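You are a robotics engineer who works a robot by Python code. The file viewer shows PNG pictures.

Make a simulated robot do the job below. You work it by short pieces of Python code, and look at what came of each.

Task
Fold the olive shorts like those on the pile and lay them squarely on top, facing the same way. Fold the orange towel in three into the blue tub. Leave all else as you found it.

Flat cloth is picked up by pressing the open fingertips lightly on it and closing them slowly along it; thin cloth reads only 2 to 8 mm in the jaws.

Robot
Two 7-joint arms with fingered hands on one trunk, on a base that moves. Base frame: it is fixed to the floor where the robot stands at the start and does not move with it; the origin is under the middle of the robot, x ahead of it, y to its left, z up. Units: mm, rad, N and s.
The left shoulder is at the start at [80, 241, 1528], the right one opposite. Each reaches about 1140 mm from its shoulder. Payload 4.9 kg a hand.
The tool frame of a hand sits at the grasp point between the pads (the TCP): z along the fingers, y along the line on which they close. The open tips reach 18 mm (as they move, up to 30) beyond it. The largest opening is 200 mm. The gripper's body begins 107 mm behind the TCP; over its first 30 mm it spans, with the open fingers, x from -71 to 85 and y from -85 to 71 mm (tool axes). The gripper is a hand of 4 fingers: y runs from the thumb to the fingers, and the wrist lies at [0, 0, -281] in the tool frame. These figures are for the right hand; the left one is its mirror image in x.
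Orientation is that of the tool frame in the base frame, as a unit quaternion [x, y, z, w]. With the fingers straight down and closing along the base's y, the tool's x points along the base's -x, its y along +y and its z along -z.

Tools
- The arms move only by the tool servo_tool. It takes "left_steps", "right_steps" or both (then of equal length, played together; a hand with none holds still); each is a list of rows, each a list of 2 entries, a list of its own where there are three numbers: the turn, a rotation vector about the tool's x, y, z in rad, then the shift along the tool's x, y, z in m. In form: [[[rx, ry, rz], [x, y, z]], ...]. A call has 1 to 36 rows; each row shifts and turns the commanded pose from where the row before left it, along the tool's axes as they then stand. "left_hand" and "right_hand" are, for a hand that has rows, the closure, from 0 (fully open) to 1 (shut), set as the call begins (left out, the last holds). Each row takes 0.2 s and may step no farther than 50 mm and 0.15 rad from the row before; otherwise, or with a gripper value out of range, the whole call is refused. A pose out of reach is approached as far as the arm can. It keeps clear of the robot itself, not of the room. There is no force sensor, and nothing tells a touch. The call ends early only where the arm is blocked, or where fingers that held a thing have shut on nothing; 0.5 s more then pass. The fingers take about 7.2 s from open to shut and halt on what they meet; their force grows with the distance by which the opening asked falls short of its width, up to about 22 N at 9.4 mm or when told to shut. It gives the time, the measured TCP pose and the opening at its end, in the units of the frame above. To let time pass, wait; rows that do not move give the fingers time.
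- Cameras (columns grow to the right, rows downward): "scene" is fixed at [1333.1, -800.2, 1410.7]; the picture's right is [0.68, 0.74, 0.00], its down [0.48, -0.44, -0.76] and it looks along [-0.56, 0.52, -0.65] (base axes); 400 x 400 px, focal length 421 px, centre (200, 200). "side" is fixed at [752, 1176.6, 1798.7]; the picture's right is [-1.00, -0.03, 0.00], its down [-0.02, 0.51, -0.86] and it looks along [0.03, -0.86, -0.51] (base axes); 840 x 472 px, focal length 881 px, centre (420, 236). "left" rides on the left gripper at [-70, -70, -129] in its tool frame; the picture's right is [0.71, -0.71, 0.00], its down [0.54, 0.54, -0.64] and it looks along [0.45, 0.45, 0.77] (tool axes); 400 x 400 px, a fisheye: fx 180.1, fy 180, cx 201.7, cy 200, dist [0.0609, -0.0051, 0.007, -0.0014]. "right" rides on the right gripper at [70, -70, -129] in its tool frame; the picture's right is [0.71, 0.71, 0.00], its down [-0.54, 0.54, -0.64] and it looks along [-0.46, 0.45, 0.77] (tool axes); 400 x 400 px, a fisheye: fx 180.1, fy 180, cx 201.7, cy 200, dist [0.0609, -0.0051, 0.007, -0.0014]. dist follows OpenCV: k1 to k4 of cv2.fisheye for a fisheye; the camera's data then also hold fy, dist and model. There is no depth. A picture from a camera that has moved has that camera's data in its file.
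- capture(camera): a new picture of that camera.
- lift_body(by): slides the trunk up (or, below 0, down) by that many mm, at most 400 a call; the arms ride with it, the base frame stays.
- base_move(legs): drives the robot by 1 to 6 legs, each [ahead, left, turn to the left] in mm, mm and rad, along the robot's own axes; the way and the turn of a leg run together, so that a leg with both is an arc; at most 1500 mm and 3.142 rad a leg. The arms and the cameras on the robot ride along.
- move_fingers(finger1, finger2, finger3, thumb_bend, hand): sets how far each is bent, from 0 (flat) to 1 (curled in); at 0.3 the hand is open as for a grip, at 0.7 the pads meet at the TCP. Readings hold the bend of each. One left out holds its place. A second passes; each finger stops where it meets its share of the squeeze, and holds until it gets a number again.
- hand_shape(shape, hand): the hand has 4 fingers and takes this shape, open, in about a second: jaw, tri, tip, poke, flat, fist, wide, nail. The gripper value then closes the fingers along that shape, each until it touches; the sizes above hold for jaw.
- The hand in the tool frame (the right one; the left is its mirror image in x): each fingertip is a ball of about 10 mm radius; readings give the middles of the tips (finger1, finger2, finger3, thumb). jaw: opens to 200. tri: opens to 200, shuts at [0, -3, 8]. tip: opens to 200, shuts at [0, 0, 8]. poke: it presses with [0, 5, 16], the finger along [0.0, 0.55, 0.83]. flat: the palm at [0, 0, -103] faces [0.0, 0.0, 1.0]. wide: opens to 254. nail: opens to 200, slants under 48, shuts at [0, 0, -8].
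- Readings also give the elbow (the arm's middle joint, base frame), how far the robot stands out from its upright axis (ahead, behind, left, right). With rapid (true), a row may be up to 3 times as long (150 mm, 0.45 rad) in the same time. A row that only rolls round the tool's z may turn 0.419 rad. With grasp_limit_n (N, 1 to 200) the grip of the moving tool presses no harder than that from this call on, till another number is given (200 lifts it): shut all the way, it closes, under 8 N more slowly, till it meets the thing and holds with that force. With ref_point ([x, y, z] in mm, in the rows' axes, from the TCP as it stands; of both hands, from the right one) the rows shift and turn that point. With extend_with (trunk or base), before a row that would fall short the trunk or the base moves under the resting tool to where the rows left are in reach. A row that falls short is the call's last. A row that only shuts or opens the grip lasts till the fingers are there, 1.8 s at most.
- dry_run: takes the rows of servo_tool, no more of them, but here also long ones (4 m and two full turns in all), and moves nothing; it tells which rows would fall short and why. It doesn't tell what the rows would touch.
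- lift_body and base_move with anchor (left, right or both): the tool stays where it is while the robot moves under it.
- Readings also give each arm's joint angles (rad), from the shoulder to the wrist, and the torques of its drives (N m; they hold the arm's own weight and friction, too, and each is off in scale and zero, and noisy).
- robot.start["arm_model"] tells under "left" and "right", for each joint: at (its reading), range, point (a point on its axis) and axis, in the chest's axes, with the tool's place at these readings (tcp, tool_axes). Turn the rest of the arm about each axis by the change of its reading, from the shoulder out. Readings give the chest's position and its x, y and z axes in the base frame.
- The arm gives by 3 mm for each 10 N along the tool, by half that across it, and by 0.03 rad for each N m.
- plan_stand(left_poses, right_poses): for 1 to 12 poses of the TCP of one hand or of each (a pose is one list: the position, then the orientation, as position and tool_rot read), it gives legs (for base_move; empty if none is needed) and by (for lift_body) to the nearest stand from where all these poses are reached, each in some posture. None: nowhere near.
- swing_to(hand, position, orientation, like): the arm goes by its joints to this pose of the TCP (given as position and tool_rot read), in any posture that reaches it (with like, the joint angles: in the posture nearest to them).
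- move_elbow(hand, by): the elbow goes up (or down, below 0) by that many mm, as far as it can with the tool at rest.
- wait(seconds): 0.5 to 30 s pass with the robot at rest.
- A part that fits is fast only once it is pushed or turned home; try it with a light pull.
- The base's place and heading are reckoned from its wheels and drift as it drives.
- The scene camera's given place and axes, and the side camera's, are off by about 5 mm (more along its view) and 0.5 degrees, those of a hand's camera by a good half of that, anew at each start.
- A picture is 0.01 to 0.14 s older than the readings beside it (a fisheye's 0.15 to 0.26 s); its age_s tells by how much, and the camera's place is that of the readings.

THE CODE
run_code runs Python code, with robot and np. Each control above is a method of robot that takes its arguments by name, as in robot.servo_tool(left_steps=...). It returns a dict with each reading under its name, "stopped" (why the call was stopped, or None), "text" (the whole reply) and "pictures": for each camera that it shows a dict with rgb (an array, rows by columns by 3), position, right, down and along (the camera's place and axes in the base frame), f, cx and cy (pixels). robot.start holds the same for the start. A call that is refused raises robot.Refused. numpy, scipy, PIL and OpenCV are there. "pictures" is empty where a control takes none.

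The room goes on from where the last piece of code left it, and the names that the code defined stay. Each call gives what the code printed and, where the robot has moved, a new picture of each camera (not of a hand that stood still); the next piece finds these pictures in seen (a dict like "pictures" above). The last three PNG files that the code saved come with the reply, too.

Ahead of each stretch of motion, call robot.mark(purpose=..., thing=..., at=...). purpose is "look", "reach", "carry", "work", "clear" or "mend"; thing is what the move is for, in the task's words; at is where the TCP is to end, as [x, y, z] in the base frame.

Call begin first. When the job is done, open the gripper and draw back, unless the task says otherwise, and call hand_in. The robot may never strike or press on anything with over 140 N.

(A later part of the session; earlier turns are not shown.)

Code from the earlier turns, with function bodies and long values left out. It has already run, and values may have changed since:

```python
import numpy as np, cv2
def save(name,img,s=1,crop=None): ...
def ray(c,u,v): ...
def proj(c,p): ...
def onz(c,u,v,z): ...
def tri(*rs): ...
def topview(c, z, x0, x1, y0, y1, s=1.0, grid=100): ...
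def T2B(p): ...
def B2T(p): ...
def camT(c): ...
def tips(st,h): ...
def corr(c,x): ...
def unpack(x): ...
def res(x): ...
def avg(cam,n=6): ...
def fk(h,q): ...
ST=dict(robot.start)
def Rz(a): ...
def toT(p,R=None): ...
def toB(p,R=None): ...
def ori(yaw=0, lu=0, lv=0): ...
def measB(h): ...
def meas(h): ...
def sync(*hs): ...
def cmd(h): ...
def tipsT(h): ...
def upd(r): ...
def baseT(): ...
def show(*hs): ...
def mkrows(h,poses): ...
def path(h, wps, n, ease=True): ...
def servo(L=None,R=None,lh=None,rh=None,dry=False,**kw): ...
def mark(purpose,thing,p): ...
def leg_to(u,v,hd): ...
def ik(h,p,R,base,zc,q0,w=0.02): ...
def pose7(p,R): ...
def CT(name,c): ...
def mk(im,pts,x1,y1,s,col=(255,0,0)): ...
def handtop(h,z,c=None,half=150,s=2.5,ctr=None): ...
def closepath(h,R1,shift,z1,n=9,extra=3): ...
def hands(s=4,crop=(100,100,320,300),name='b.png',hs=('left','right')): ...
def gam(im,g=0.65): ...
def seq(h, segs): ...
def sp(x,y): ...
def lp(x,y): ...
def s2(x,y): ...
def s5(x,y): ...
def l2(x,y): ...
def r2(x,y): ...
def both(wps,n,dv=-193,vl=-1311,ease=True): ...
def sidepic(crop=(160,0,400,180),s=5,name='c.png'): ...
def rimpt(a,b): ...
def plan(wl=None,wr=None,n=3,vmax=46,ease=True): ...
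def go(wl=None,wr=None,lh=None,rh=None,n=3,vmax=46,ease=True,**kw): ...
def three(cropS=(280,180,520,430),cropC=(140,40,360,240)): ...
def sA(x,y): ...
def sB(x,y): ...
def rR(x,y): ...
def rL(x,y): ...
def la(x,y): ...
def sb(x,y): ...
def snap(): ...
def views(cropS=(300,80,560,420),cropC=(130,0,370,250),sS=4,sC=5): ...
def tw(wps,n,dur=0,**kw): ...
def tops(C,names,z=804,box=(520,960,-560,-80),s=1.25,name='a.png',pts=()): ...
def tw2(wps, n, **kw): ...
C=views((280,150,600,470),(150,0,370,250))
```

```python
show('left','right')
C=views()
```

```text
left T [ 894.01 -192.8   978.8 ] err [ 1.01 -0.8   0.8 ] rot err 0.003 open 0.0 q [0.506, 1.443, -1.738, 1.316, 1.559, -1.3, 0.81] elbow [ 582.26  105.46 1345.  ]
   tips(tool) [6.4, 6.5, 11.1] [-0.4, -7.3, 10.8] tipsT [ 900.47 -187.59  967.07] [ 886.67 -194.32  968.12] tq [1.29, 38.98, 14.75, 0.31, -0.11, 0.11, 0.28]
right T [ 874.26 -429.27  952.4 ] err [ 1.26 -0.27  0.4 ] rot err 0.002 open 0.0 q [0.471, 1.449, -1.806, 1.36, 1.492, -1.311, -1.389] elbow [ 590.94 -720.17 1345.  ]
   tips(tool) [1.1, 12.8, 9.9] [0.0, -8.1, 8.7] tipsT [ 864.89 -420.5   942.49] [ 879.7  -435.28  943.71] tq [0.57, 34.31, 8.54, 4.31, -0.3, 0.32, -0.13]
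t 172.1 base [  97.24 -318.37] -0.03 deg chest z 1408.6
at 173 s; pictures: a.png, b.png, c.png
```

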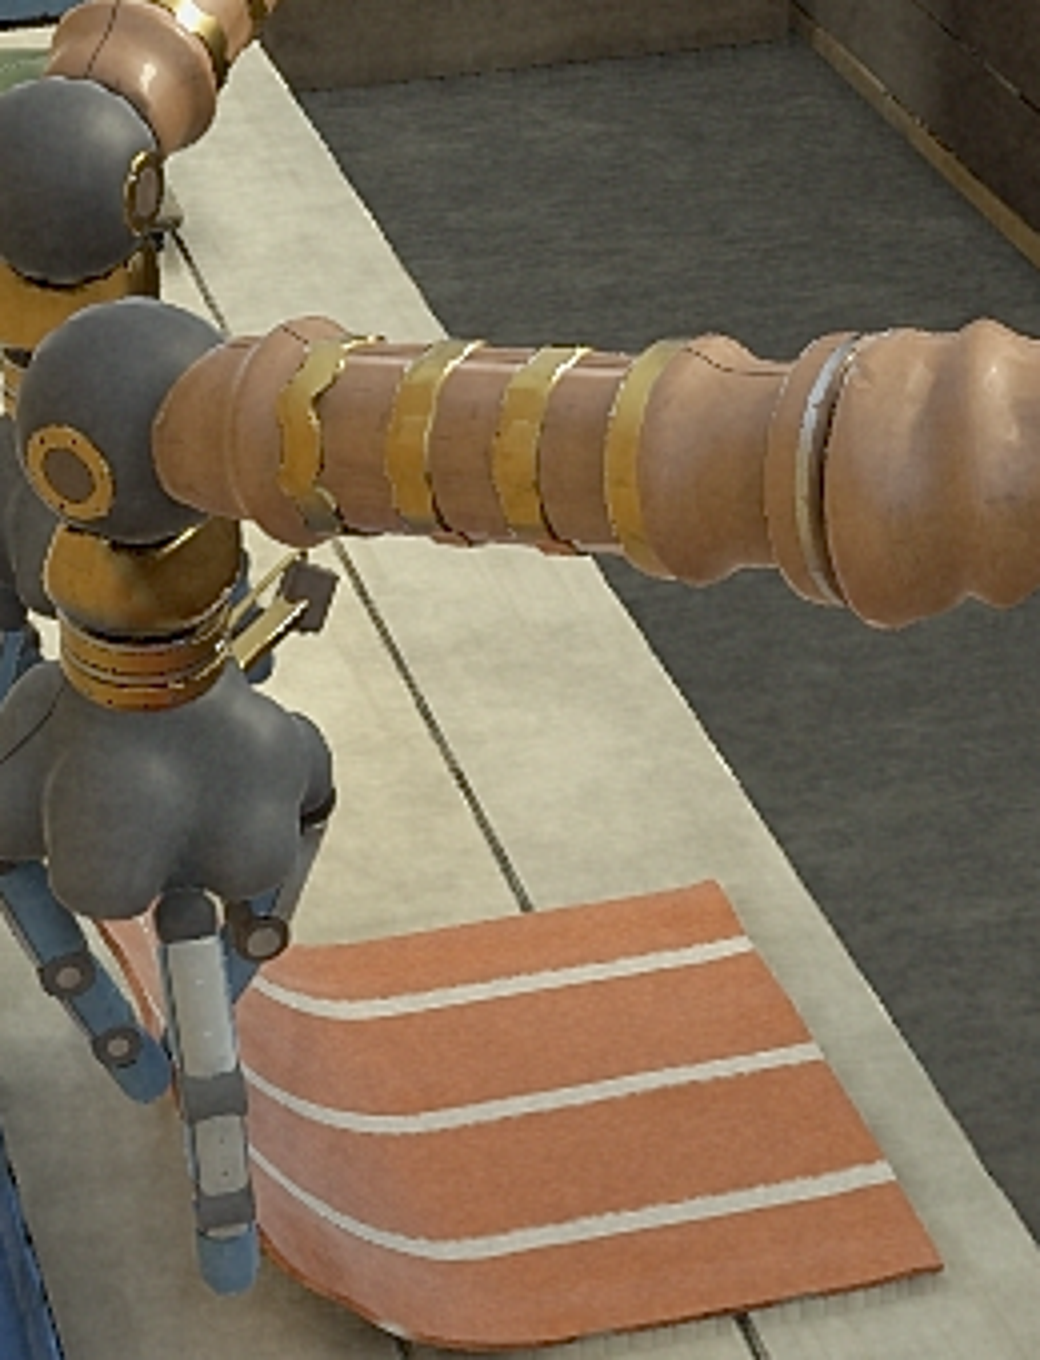

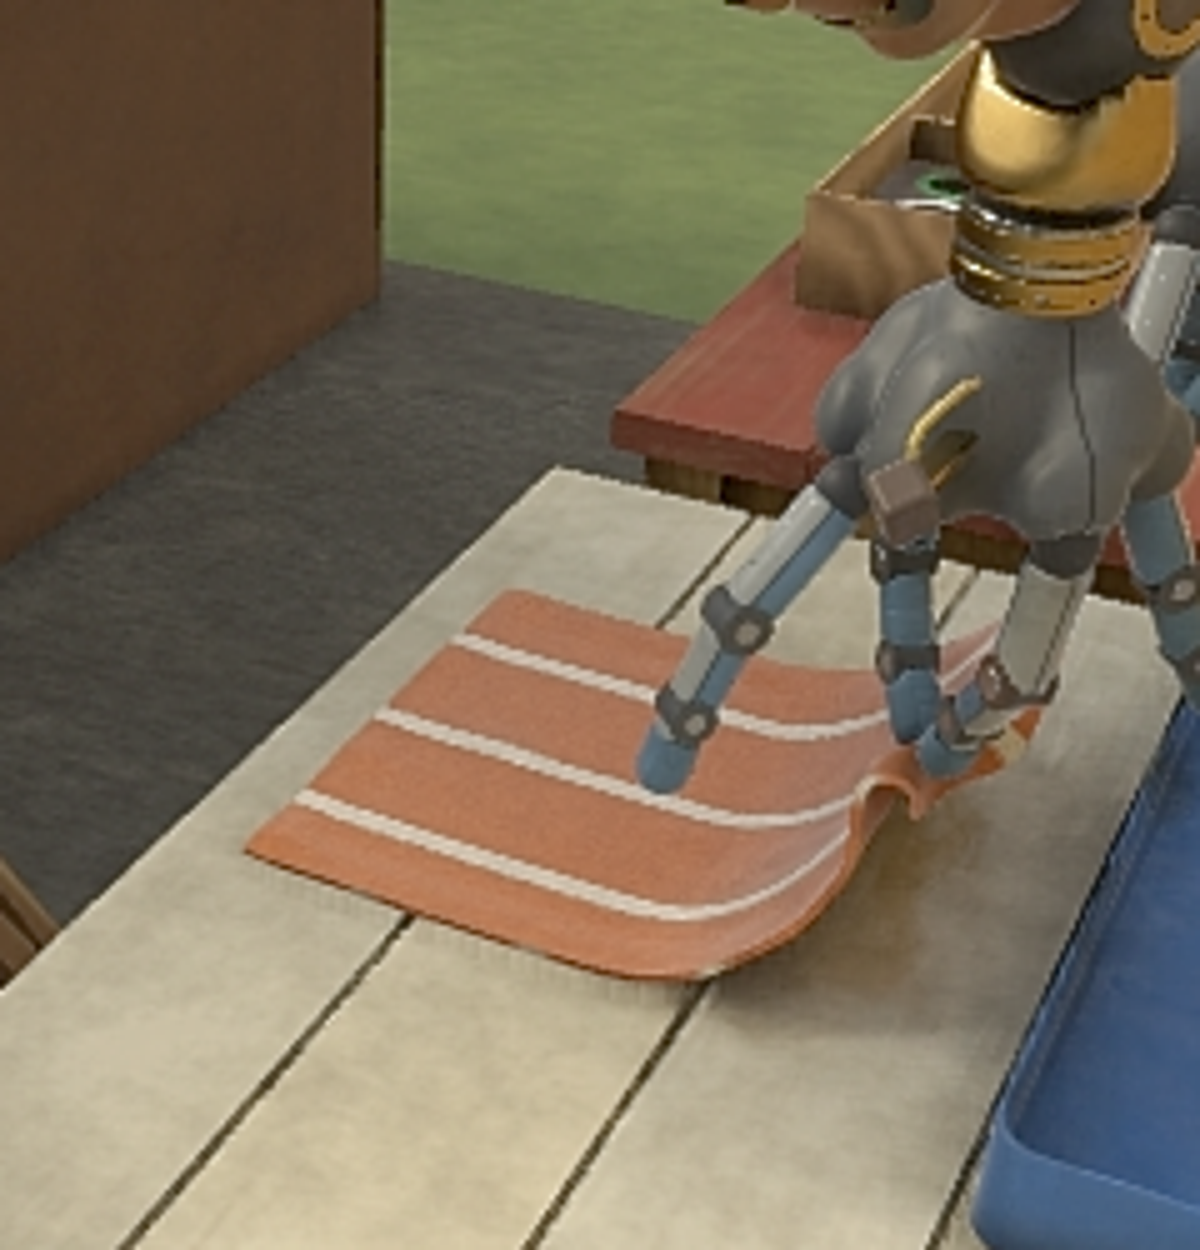

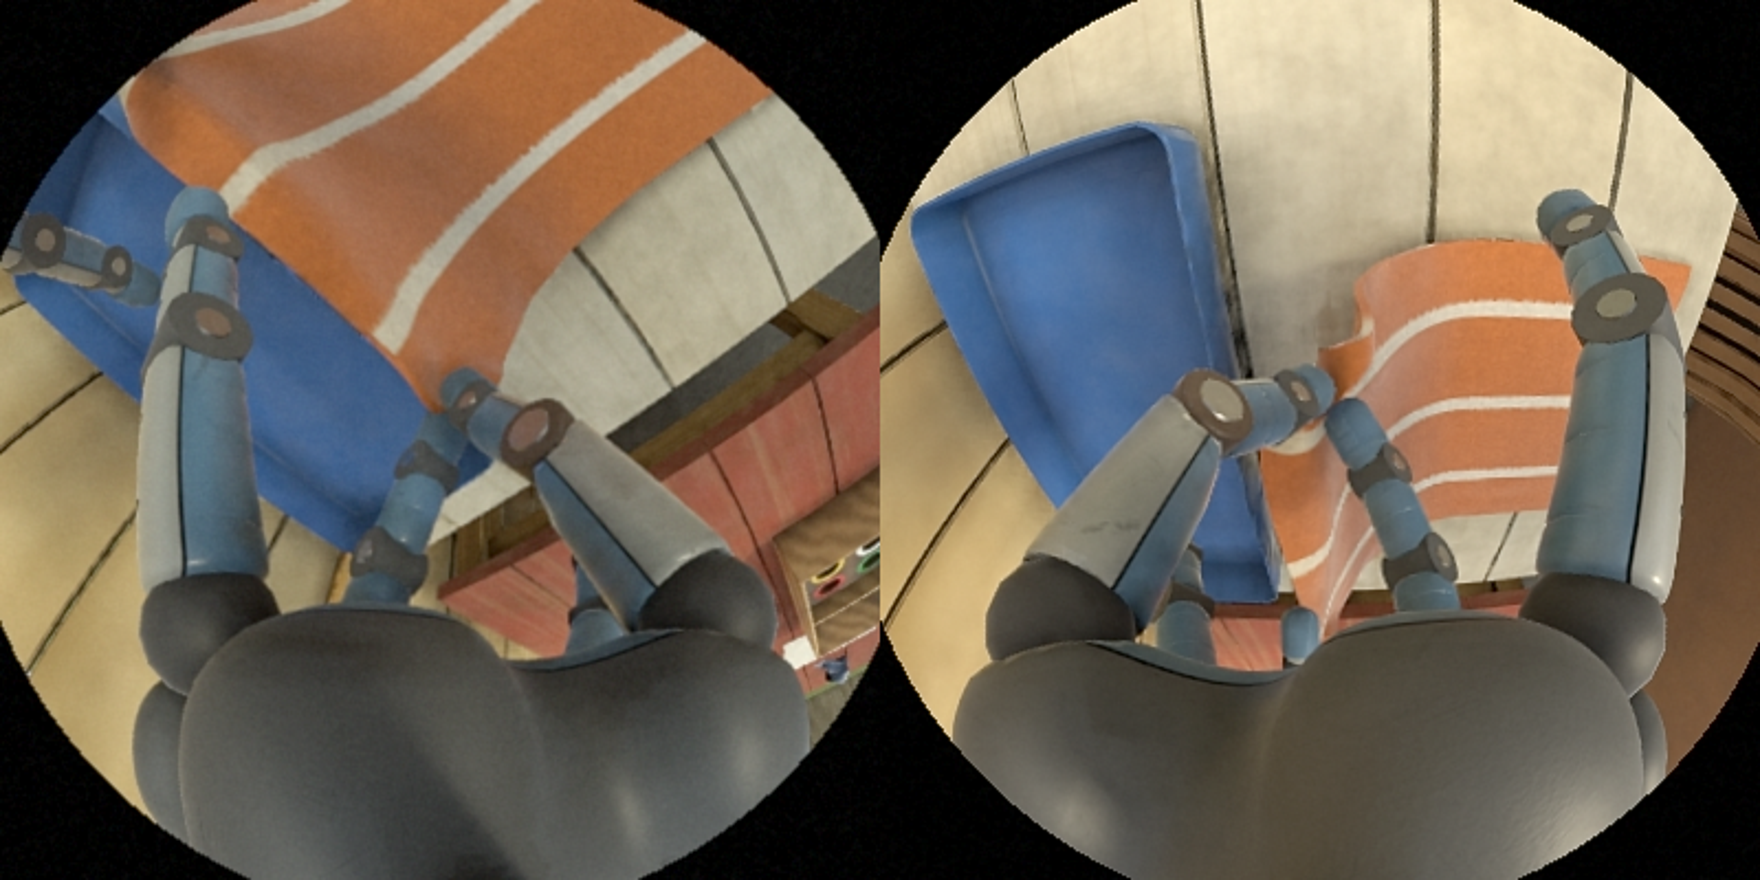

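```python
mark('work','orange towel',(738,-192,848))
r=tw2([(878,954,-4,-10,-32,46),(845,920,-10,5,-32,52),(800,888,-16,21,-24,60),(762,864,-20,30,-14,66),(740,850,-22,33,-8,70)],n=11)
show('left','right')
C=views(cropS=(300,200,560,440),cropC=(150,80,370,250))
```

```text
left T [ 740.88 -192.8   850.1 ] err [ 0.88 -0.8   0.1 ] rot err 0.006 open 0.0 q [0.787, 1.278, -2.07, 1.955, 0.689, -1.077, 1.485] elbow [ 499.1   200.19 1260.  ]
   tips(tool) [6.4, 6.5, 11.1] [-0.4, -7.3, 10.8] tipsT [ 751.15 -187.4   841.63] [ 738.14 -194.48  837.46] tq [0.54, 28.55, 13.97, 4.34, -0.75, 0.2, 0.17]
right T [ 773.98 -429.43  842.2 ] err [ 0.98 -0.43  0.2 ] rot err 0.005 open 0.0 q [0.611, 1.389, -2.131, 1.84, 0.775, -1.058, -1.21] elbow [ 555.   -776.94 1306.  ]
   tips(tool) [1.1, 12.8, 9.9] [0.0, -8.8, 8.8] tipsT [ 766.16 -426.01  828.41] [ 784.92 -432.44  837.1 ] tq [0.6, 27.44, 8.13, 7.05, -0.6, 0.14, -0.17]
t 175.3 base [  97.24 -318.37] -0.03 deg chest z 1408.5
at 176 s; pictures: scene, right, left, side, a.png, b.png, c.png
```

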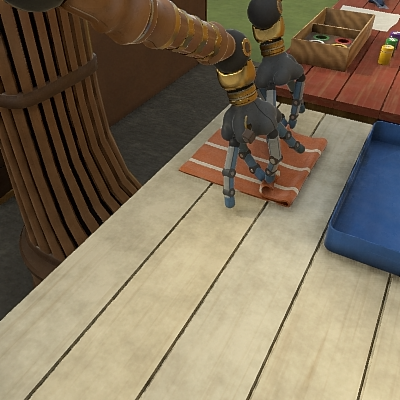

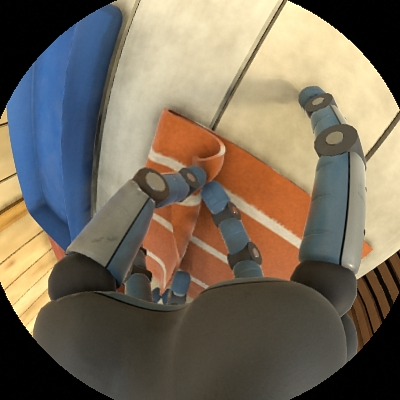

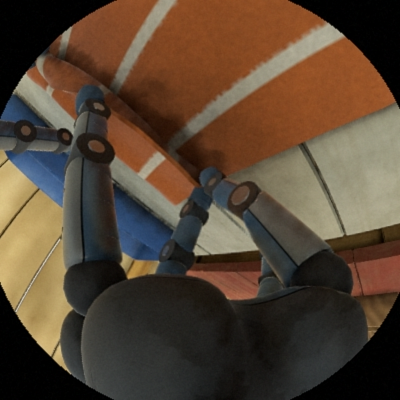

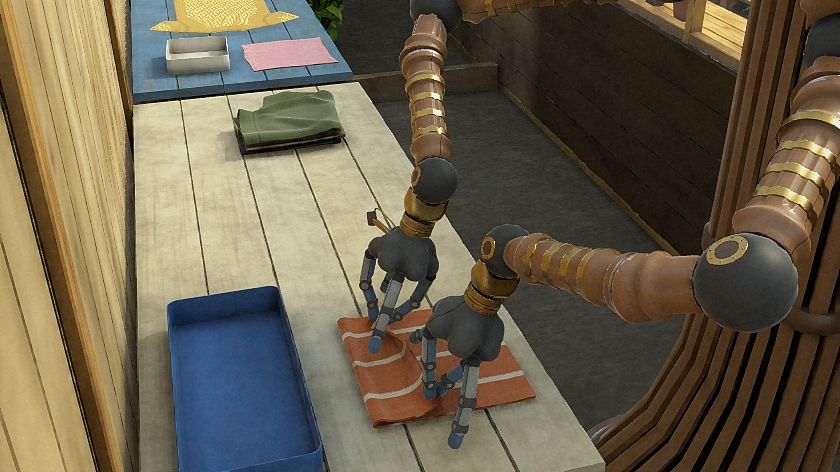

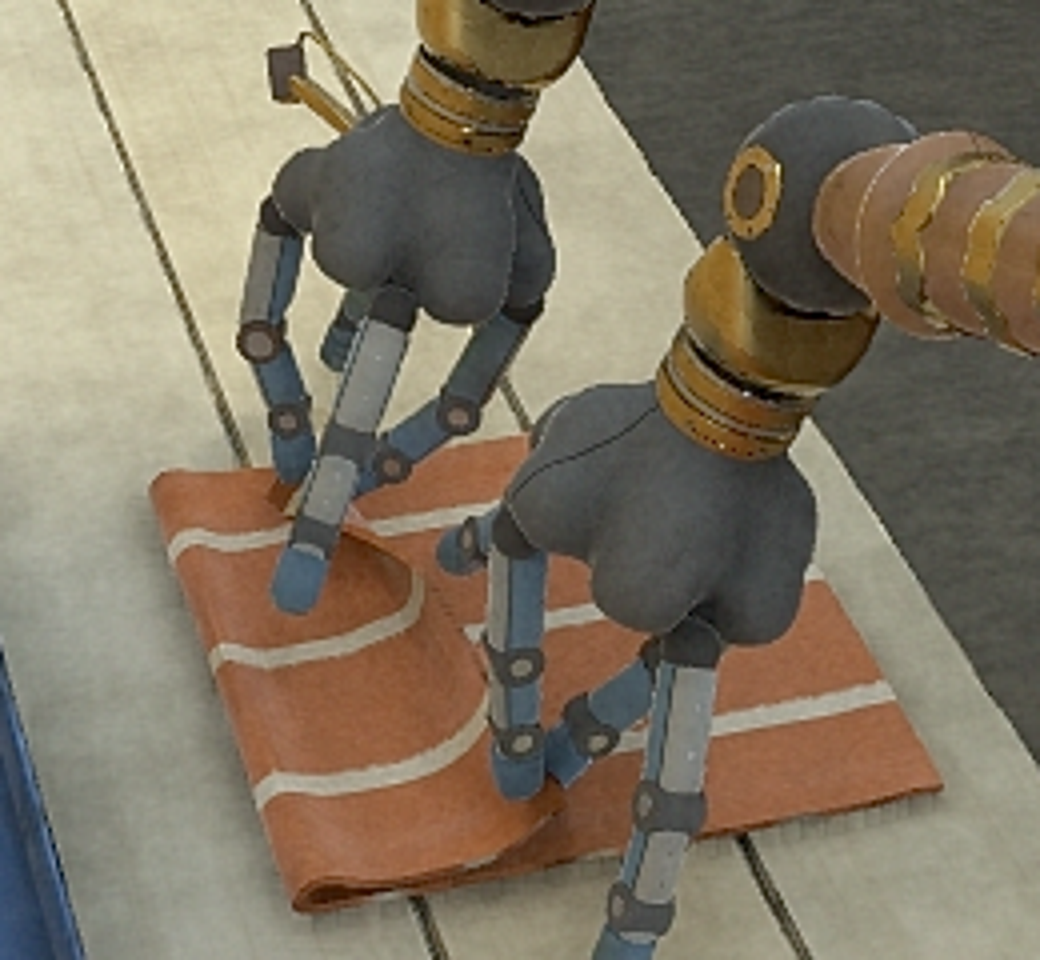

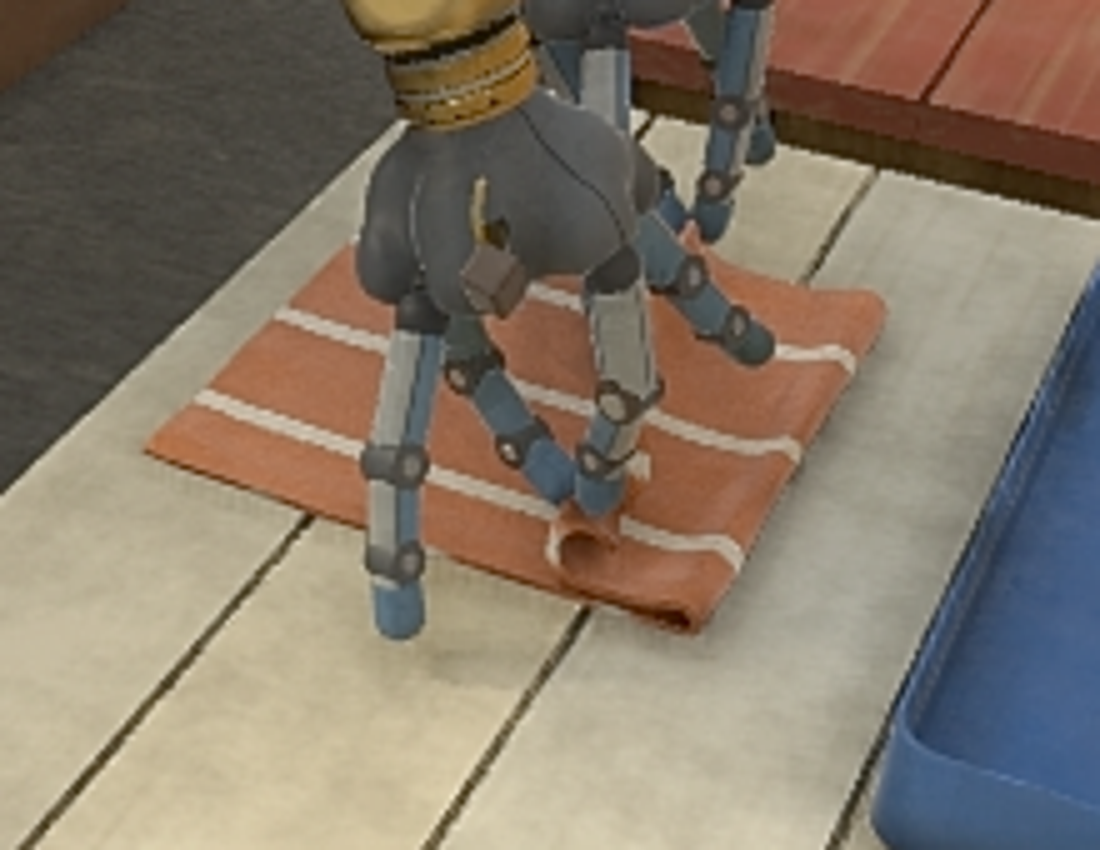

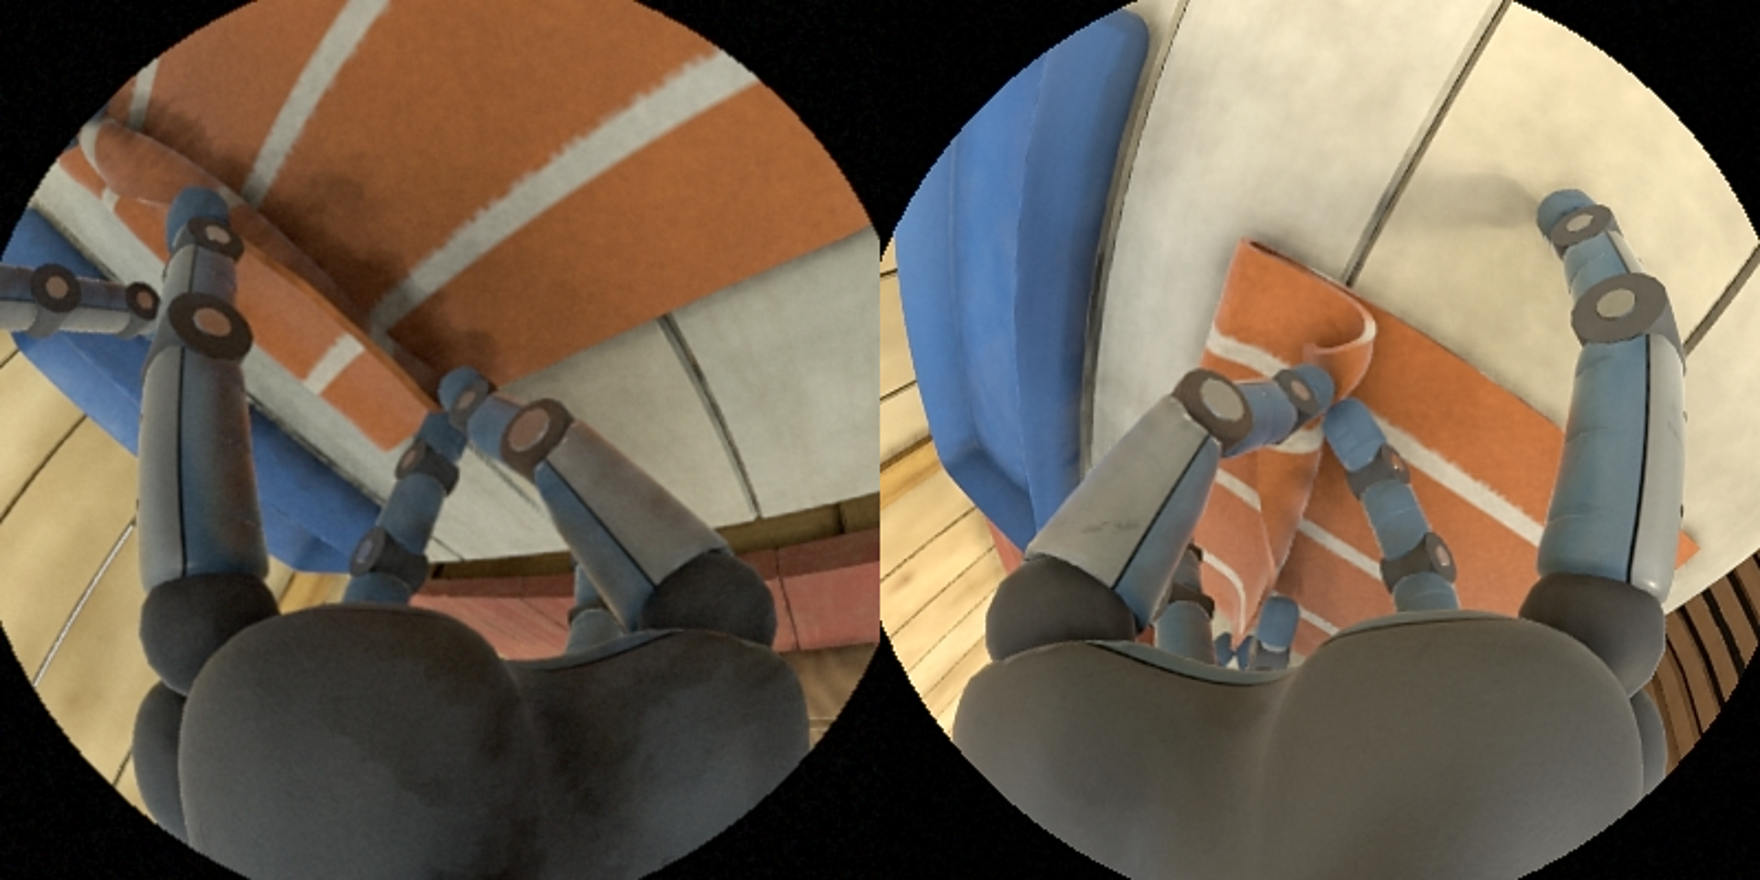

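```python
tops(C,['side','scene'],z=806,box=(520,960,-560,-80),s=1.8,name='a.png')
tops(C,['left','right'],z=806,box=(520,960,-560,-80),s=1.8,name='b.png')
```

```text
at 176 s; pictures: a.png, b.png
```

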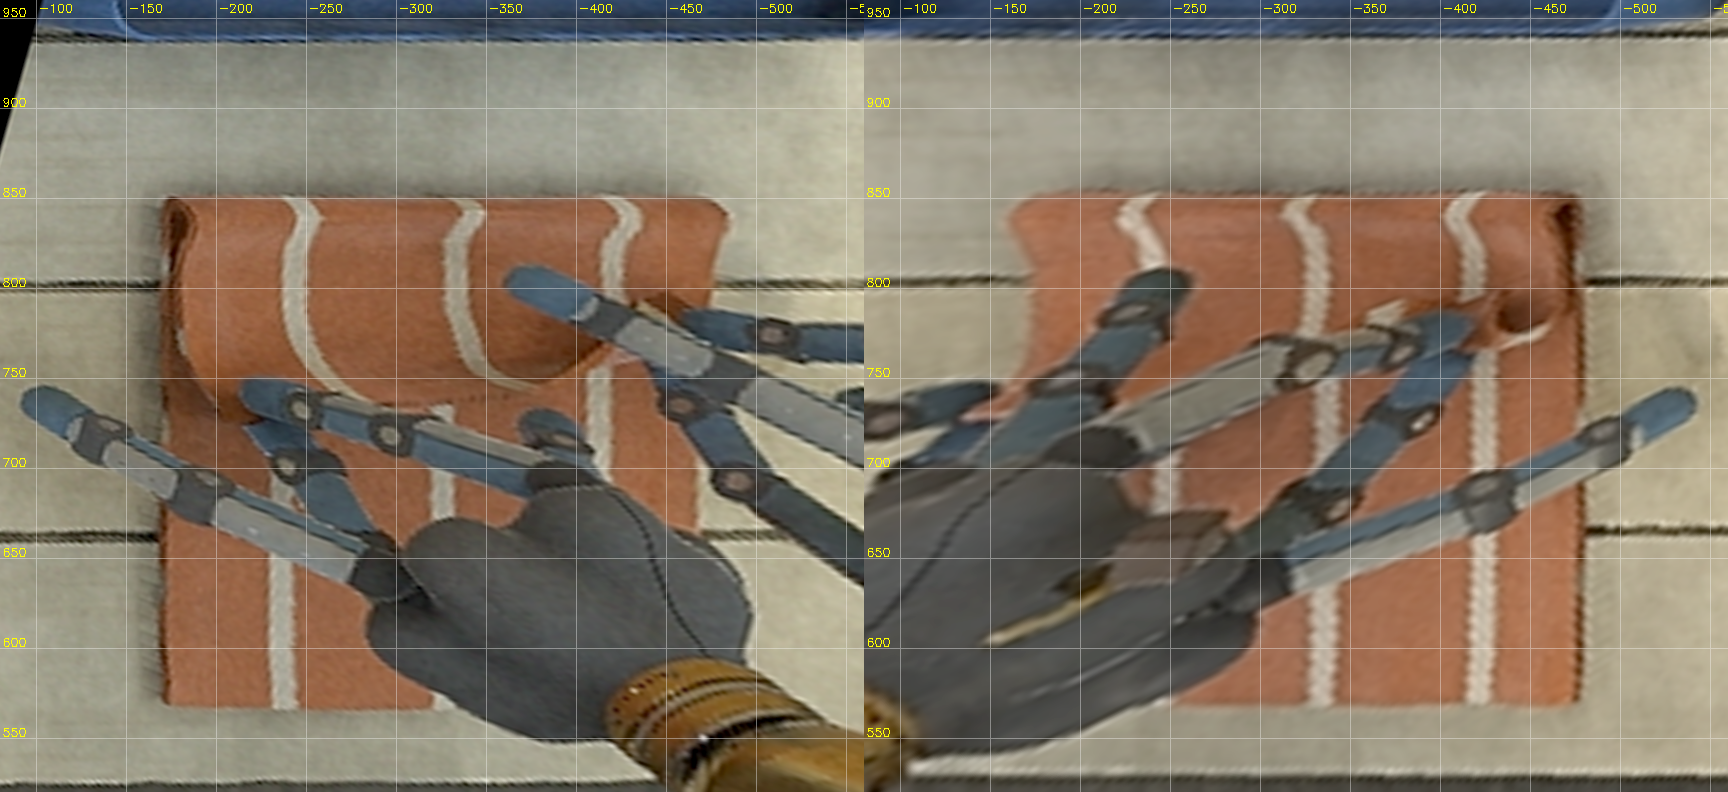

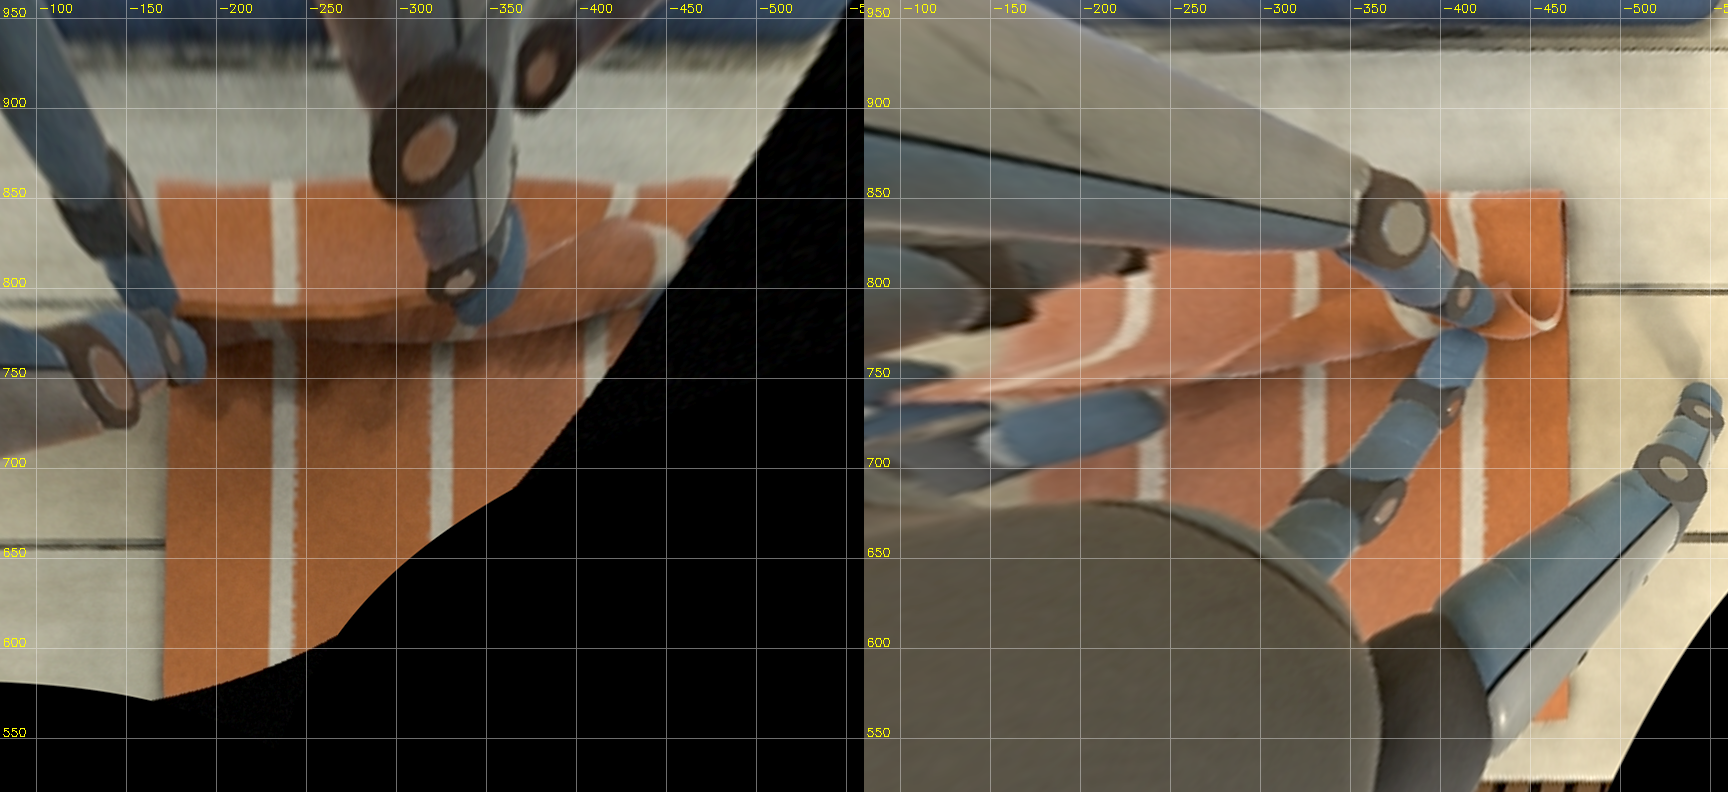

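```python
mark('clear','orange towel',(680,-192,892))
L=seq('left',[((732,-192,849),ori(270,-22,6),2),((729,-192,852),ori(270,-22,6),3),((718,-192,868),ori(268,-18,5),2),((680,-193,892),ori(264,-10,3),2)])
R=seq('right',[((765,-429,843),ori(70,-3,0),2),((757,-430,850),ori(70,-3,0),3),((735,-432,866),ori(72,-2,0),2),((690,-436,892),ori(75,0,0),2)])
servo(L,R,dry=True)
r=servo(L,R,0.74,0.74)
show('left','right')
C=views(cropS=(300,200,560,440),cropC=(150,80,370,250))
```

```text
every row is in reach
left fingertips at the last pose, as now bent (base frame): [[736.0, -111.0, 892.0], [717.0, 16.0, 882.0], [688.0, 121.0, 883.0], [706.0, 7.0, 880.0]]
right fingertips at the last pose, as now bent (base frame): [[799.0, -334.0, 886.0], [782.0, -221.0, 883.0], [789.0, -96.0, 889.0], [803.0, -219.0, 883.0]]
Traceback (most recent call last):
  File "code67", line 5, in <module>
    r=servo(L,R,0.74,0.74)
  File "code10", line 61, in servo
    r=upd(robot.servo_tool(**a,**kw)); CMD.update(new)
          ~~~~~~~~~~~~~~~~^^^^^^^^^^
Refused: row 1 steps farther than a row can; nothing moved
at 176 s; pictures: scene, side
```

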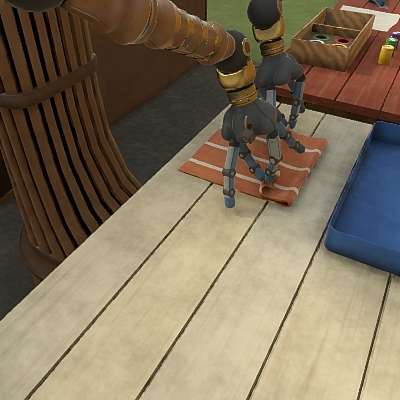

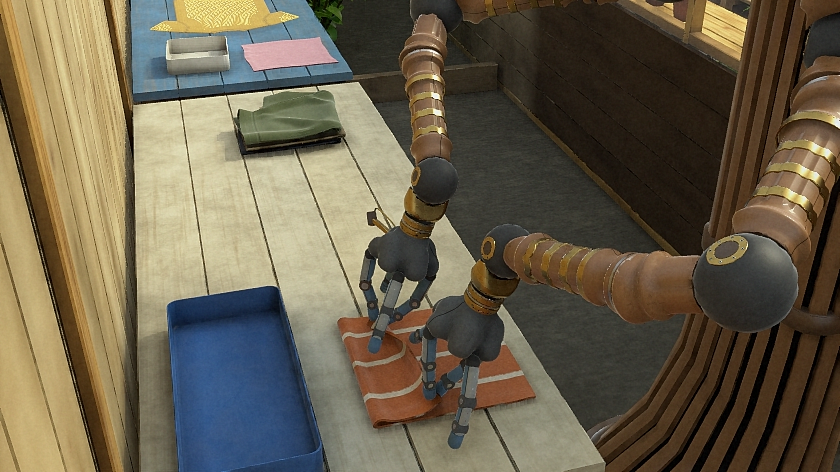

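```python
mark('clear','orange towel',(680,-192,892))
L=seq('left',[((732,-192,849),ori(270,-22,6),2),((729,-192,852),ori(270,-22,6),3),((718,-192,868),ori(268,-18,5),2),((680,-193,892),ori(264,-10,3),2)])
R=seq('right',[((765,-429,844),ori(70,-22,0),2),((757,-430,851),ori(70,-22,0),3),((735,-432,868),ori(72,-18,0),2),((690,-436,892),ori(75,-10,0),2)])
r=servo(L,R,0.74,0.74)
show('left','right')
C=views(cropS=(300,200,560,440),cropC=(150,80,370,250))
```

```text
left T [ 681.17 -193.4   892.2 ] err [ 1.17 -0.4   0.2 ] rot err 0.004 open 52.9 q [0.744, 1.407, -2.035, 2.046, 1.012, -1.169, 1.363] elbow [ 522.88  195.76 1317.  ]
   tips(tool) [-1.5, 35.7, 7.9] [-0.3, -36.2, 7.3] tipsT [ 717.35 -198.78  890.93] [ 646.99 -190.57  878.51] tq [0.5, 27.92, 13.93, 3.63, -0.41, 0.13, 0.2]
right T [ 691.31 -436.56  891.7 ] err [ 1.31 -0.56 -0.3 ] rot err 0.003 open 52.0 q [0.656, 1.501, -2.096, 2.016, 1.058, -1.119, -1.346] elbow [ 552.13 -799.11 1356.  ]
   tips(tool) [-0.3, 35.9, 7.8] [0.2, -35.5, 8.0] tipsT [ 658.61 -427.02  877.92] [ 726.44 -445.88  889.86] tq [0.11, 25.85, 7.67, 7.6, -0.32, 0.34, -0.21]
t 178.0 base [  97.24 -318.37] -0.03 deg chest z 1407.7
at 178 s; pictures: scene, right, left, side, a.png, b.png, c.png
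```

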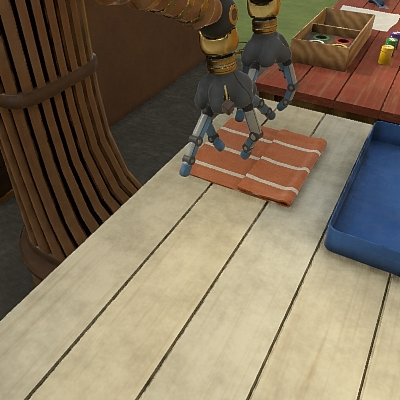

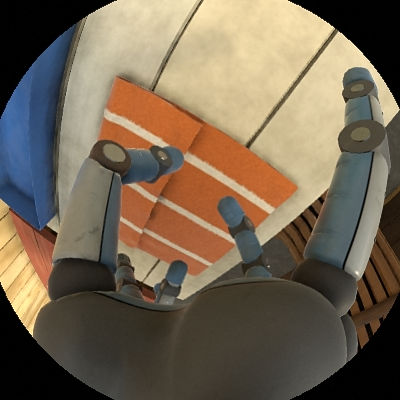

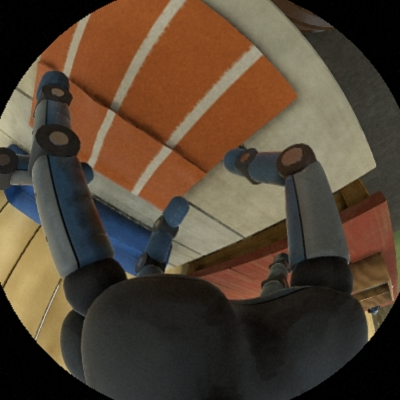

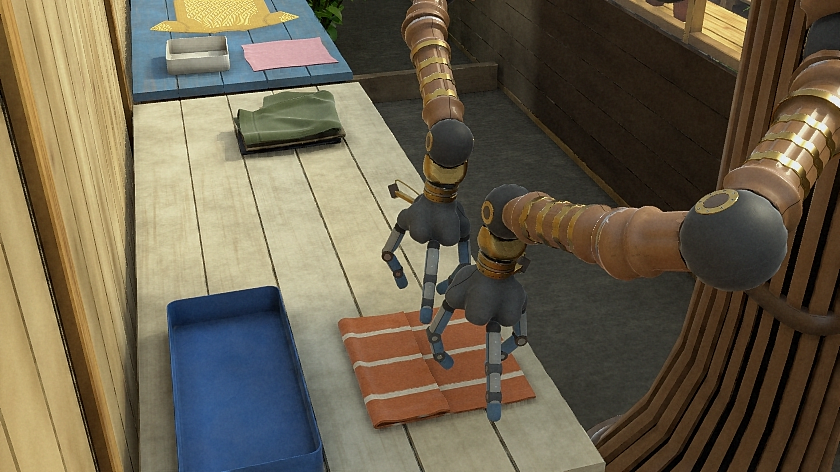

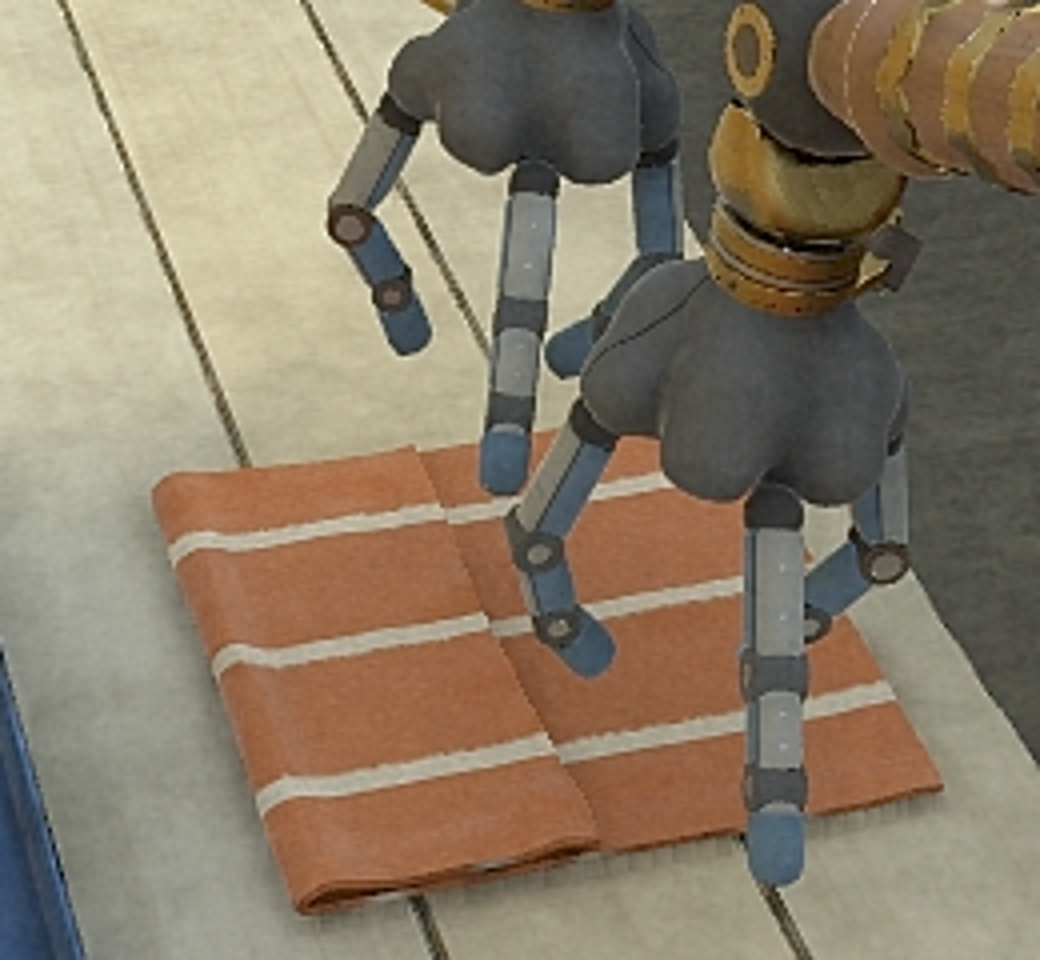

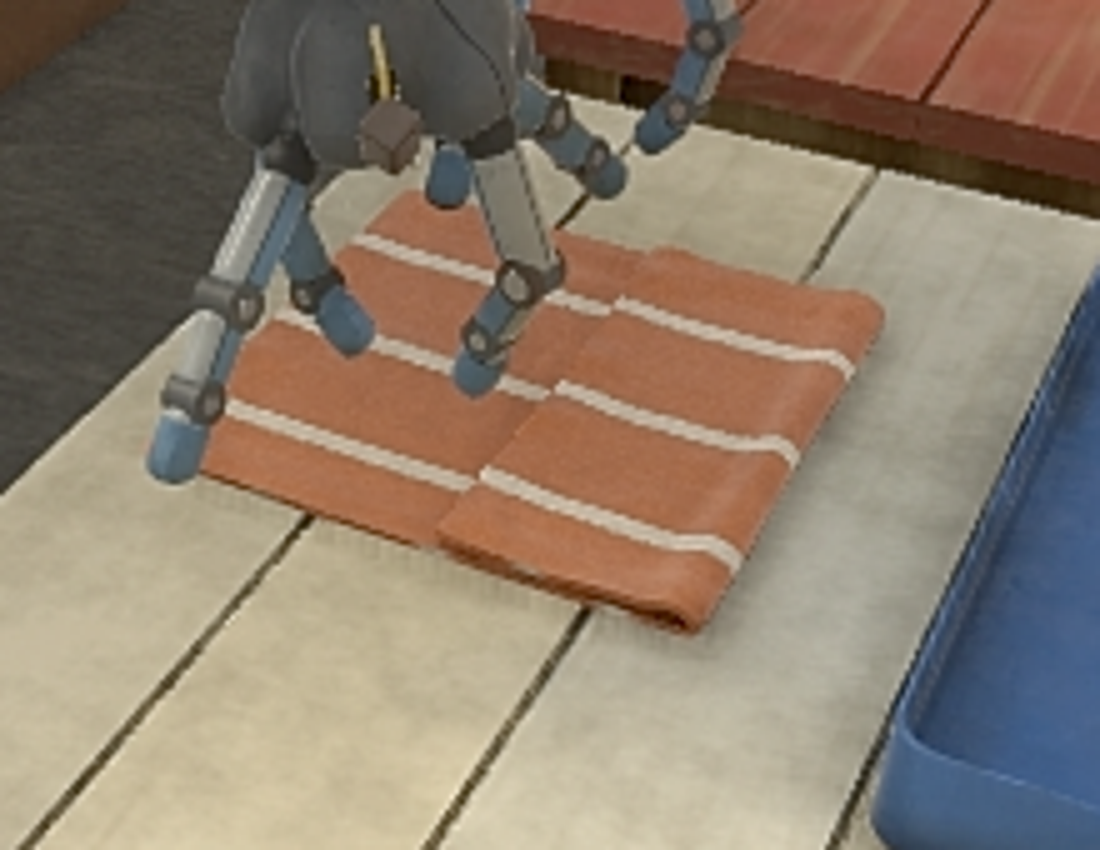

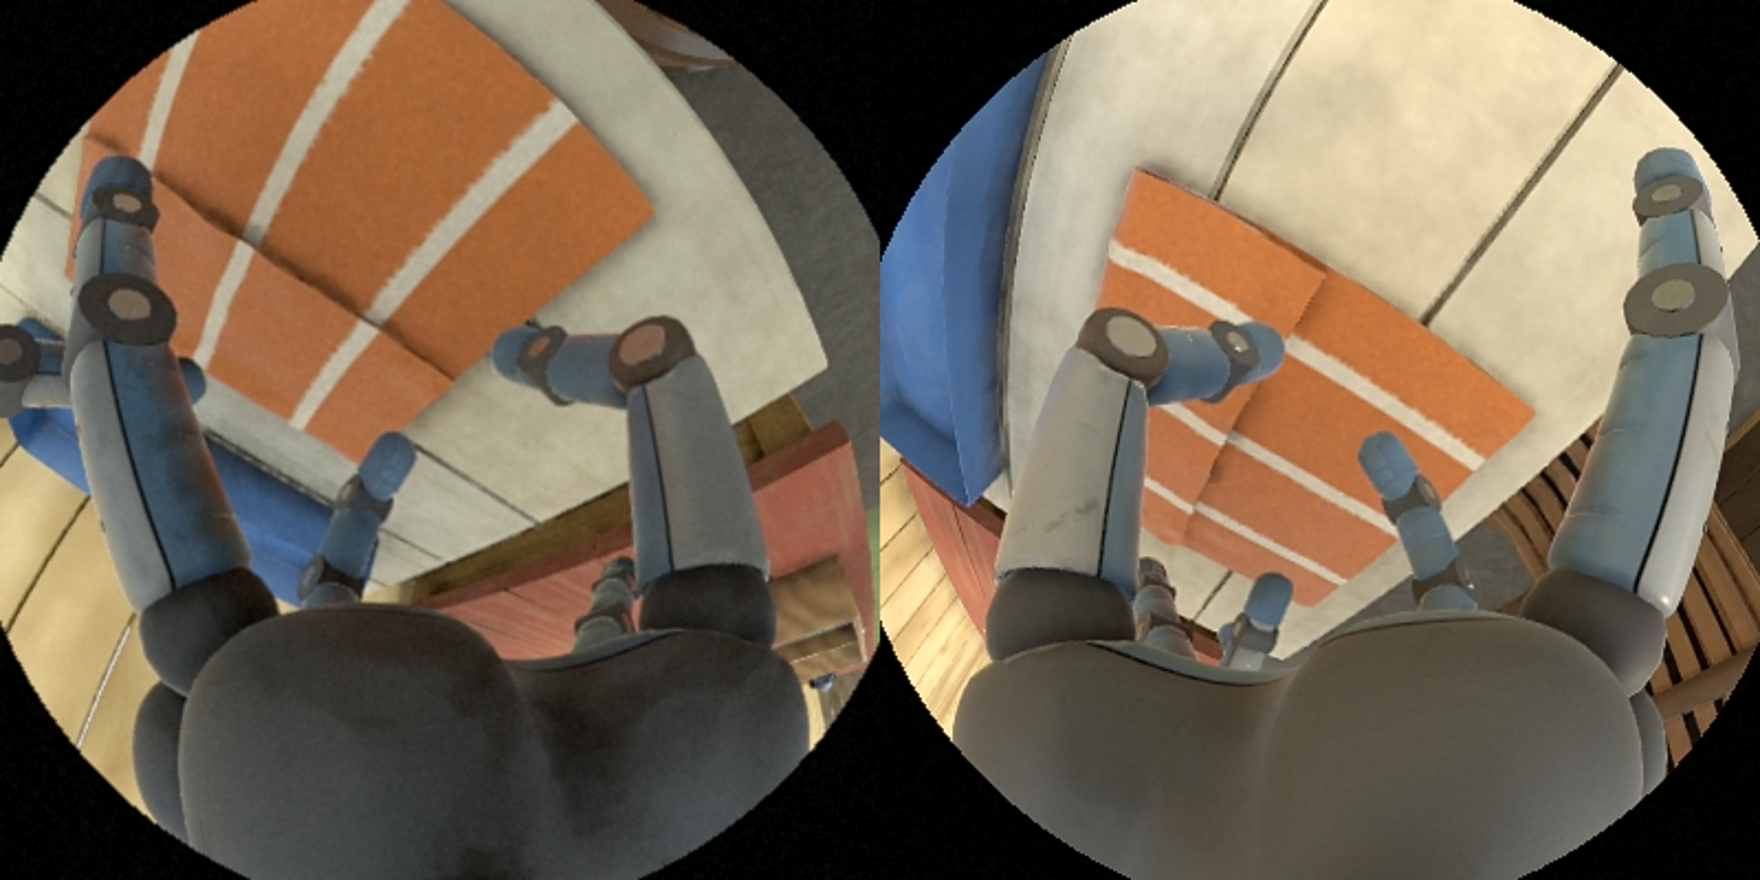

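```python
tops(C,['side','scene'],z=807,box=(500,900,-540,-100),s=2,name='a.png')
tops(C,['left','right'],z=805,box=(500,900,-540,-100),s=2,name='b.png')
for h in('left','right'): print(h,ST[h+'_fingertips'],tipsT(h))
print([j['range'] for j in robot.start['arm_model']['left']['joints']] if 'joints' in robot.start['arm_model']['left'] else robot.start['arm_model']['left'])
```

```text
left [[-144.7, 0.0, -13.4], [-1.5, 35.7, 7.9], [146.5, 0.2, -12.6], [-0.3, -36.2, 7.3]] [[ 663.59 -336.48  910.53]
 [ 717.35 -198.78  890.93]
 [ 694.58  -47.14  899.4 ]
 [ 646.99 -190.57  878.51]]
right [[146.7, -0.2, -13.1], [-0.3, 35.9, 7.8], [-145.7, 0.3, -13.0], [0.2, -35.5, 8.0]] [[ 652.04 -578.38  897.79]
 [ 658.61 -427.02  877.92]
 [ 725.62 -295.71  911.24]
 [ 726.44 -445.88  889.86]]
{'at': [-1.05627, 0.83008, 1.43798, 1.64602, -0.83008, -1.71758, 1.08996], 'range': [[-1.8675, 1.8675], [-1.15192, 2.16421], [-2.56563, 2.56563], [0.03491, 2.56563], [-2.86234, 2.86234], [-2.00713, 2.00713], [-3.00197, 3.00197]], 'point': [[73.3, 244.9, 110.2], [73.7, 244.7, -0.1], [122.8, 158.2, -90.3], [274.9, -26.4, -296.4], [408.6, 8.7, -303.9], [654.6, 137.1, -261.6], [655.1, 136.9, -331.6]], 'axis': [[-0.0041, 0.0024, 1.0], [-0.8705, -0.4921, -0.0024], [-0.3659, 0.644, 0.6718], [0.2108, -0.6457, 0.7339], [-0.8764, -0.4574, -0.1507], [0.4618, -0.887, 0.0065], [-0.007, 0.0037, 1.0]], 'slides': [False, False, False, False, False, False, False], 'tcp': [656.6, 136.1, -542.3], 'tool_axes': [[-1.0, 0.0007, -0.007], [0.0007, 1.0, -0.0037], [0.007, -0.0037, -1.0]]}
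at 178 s; pictures: a.png, b.png
```

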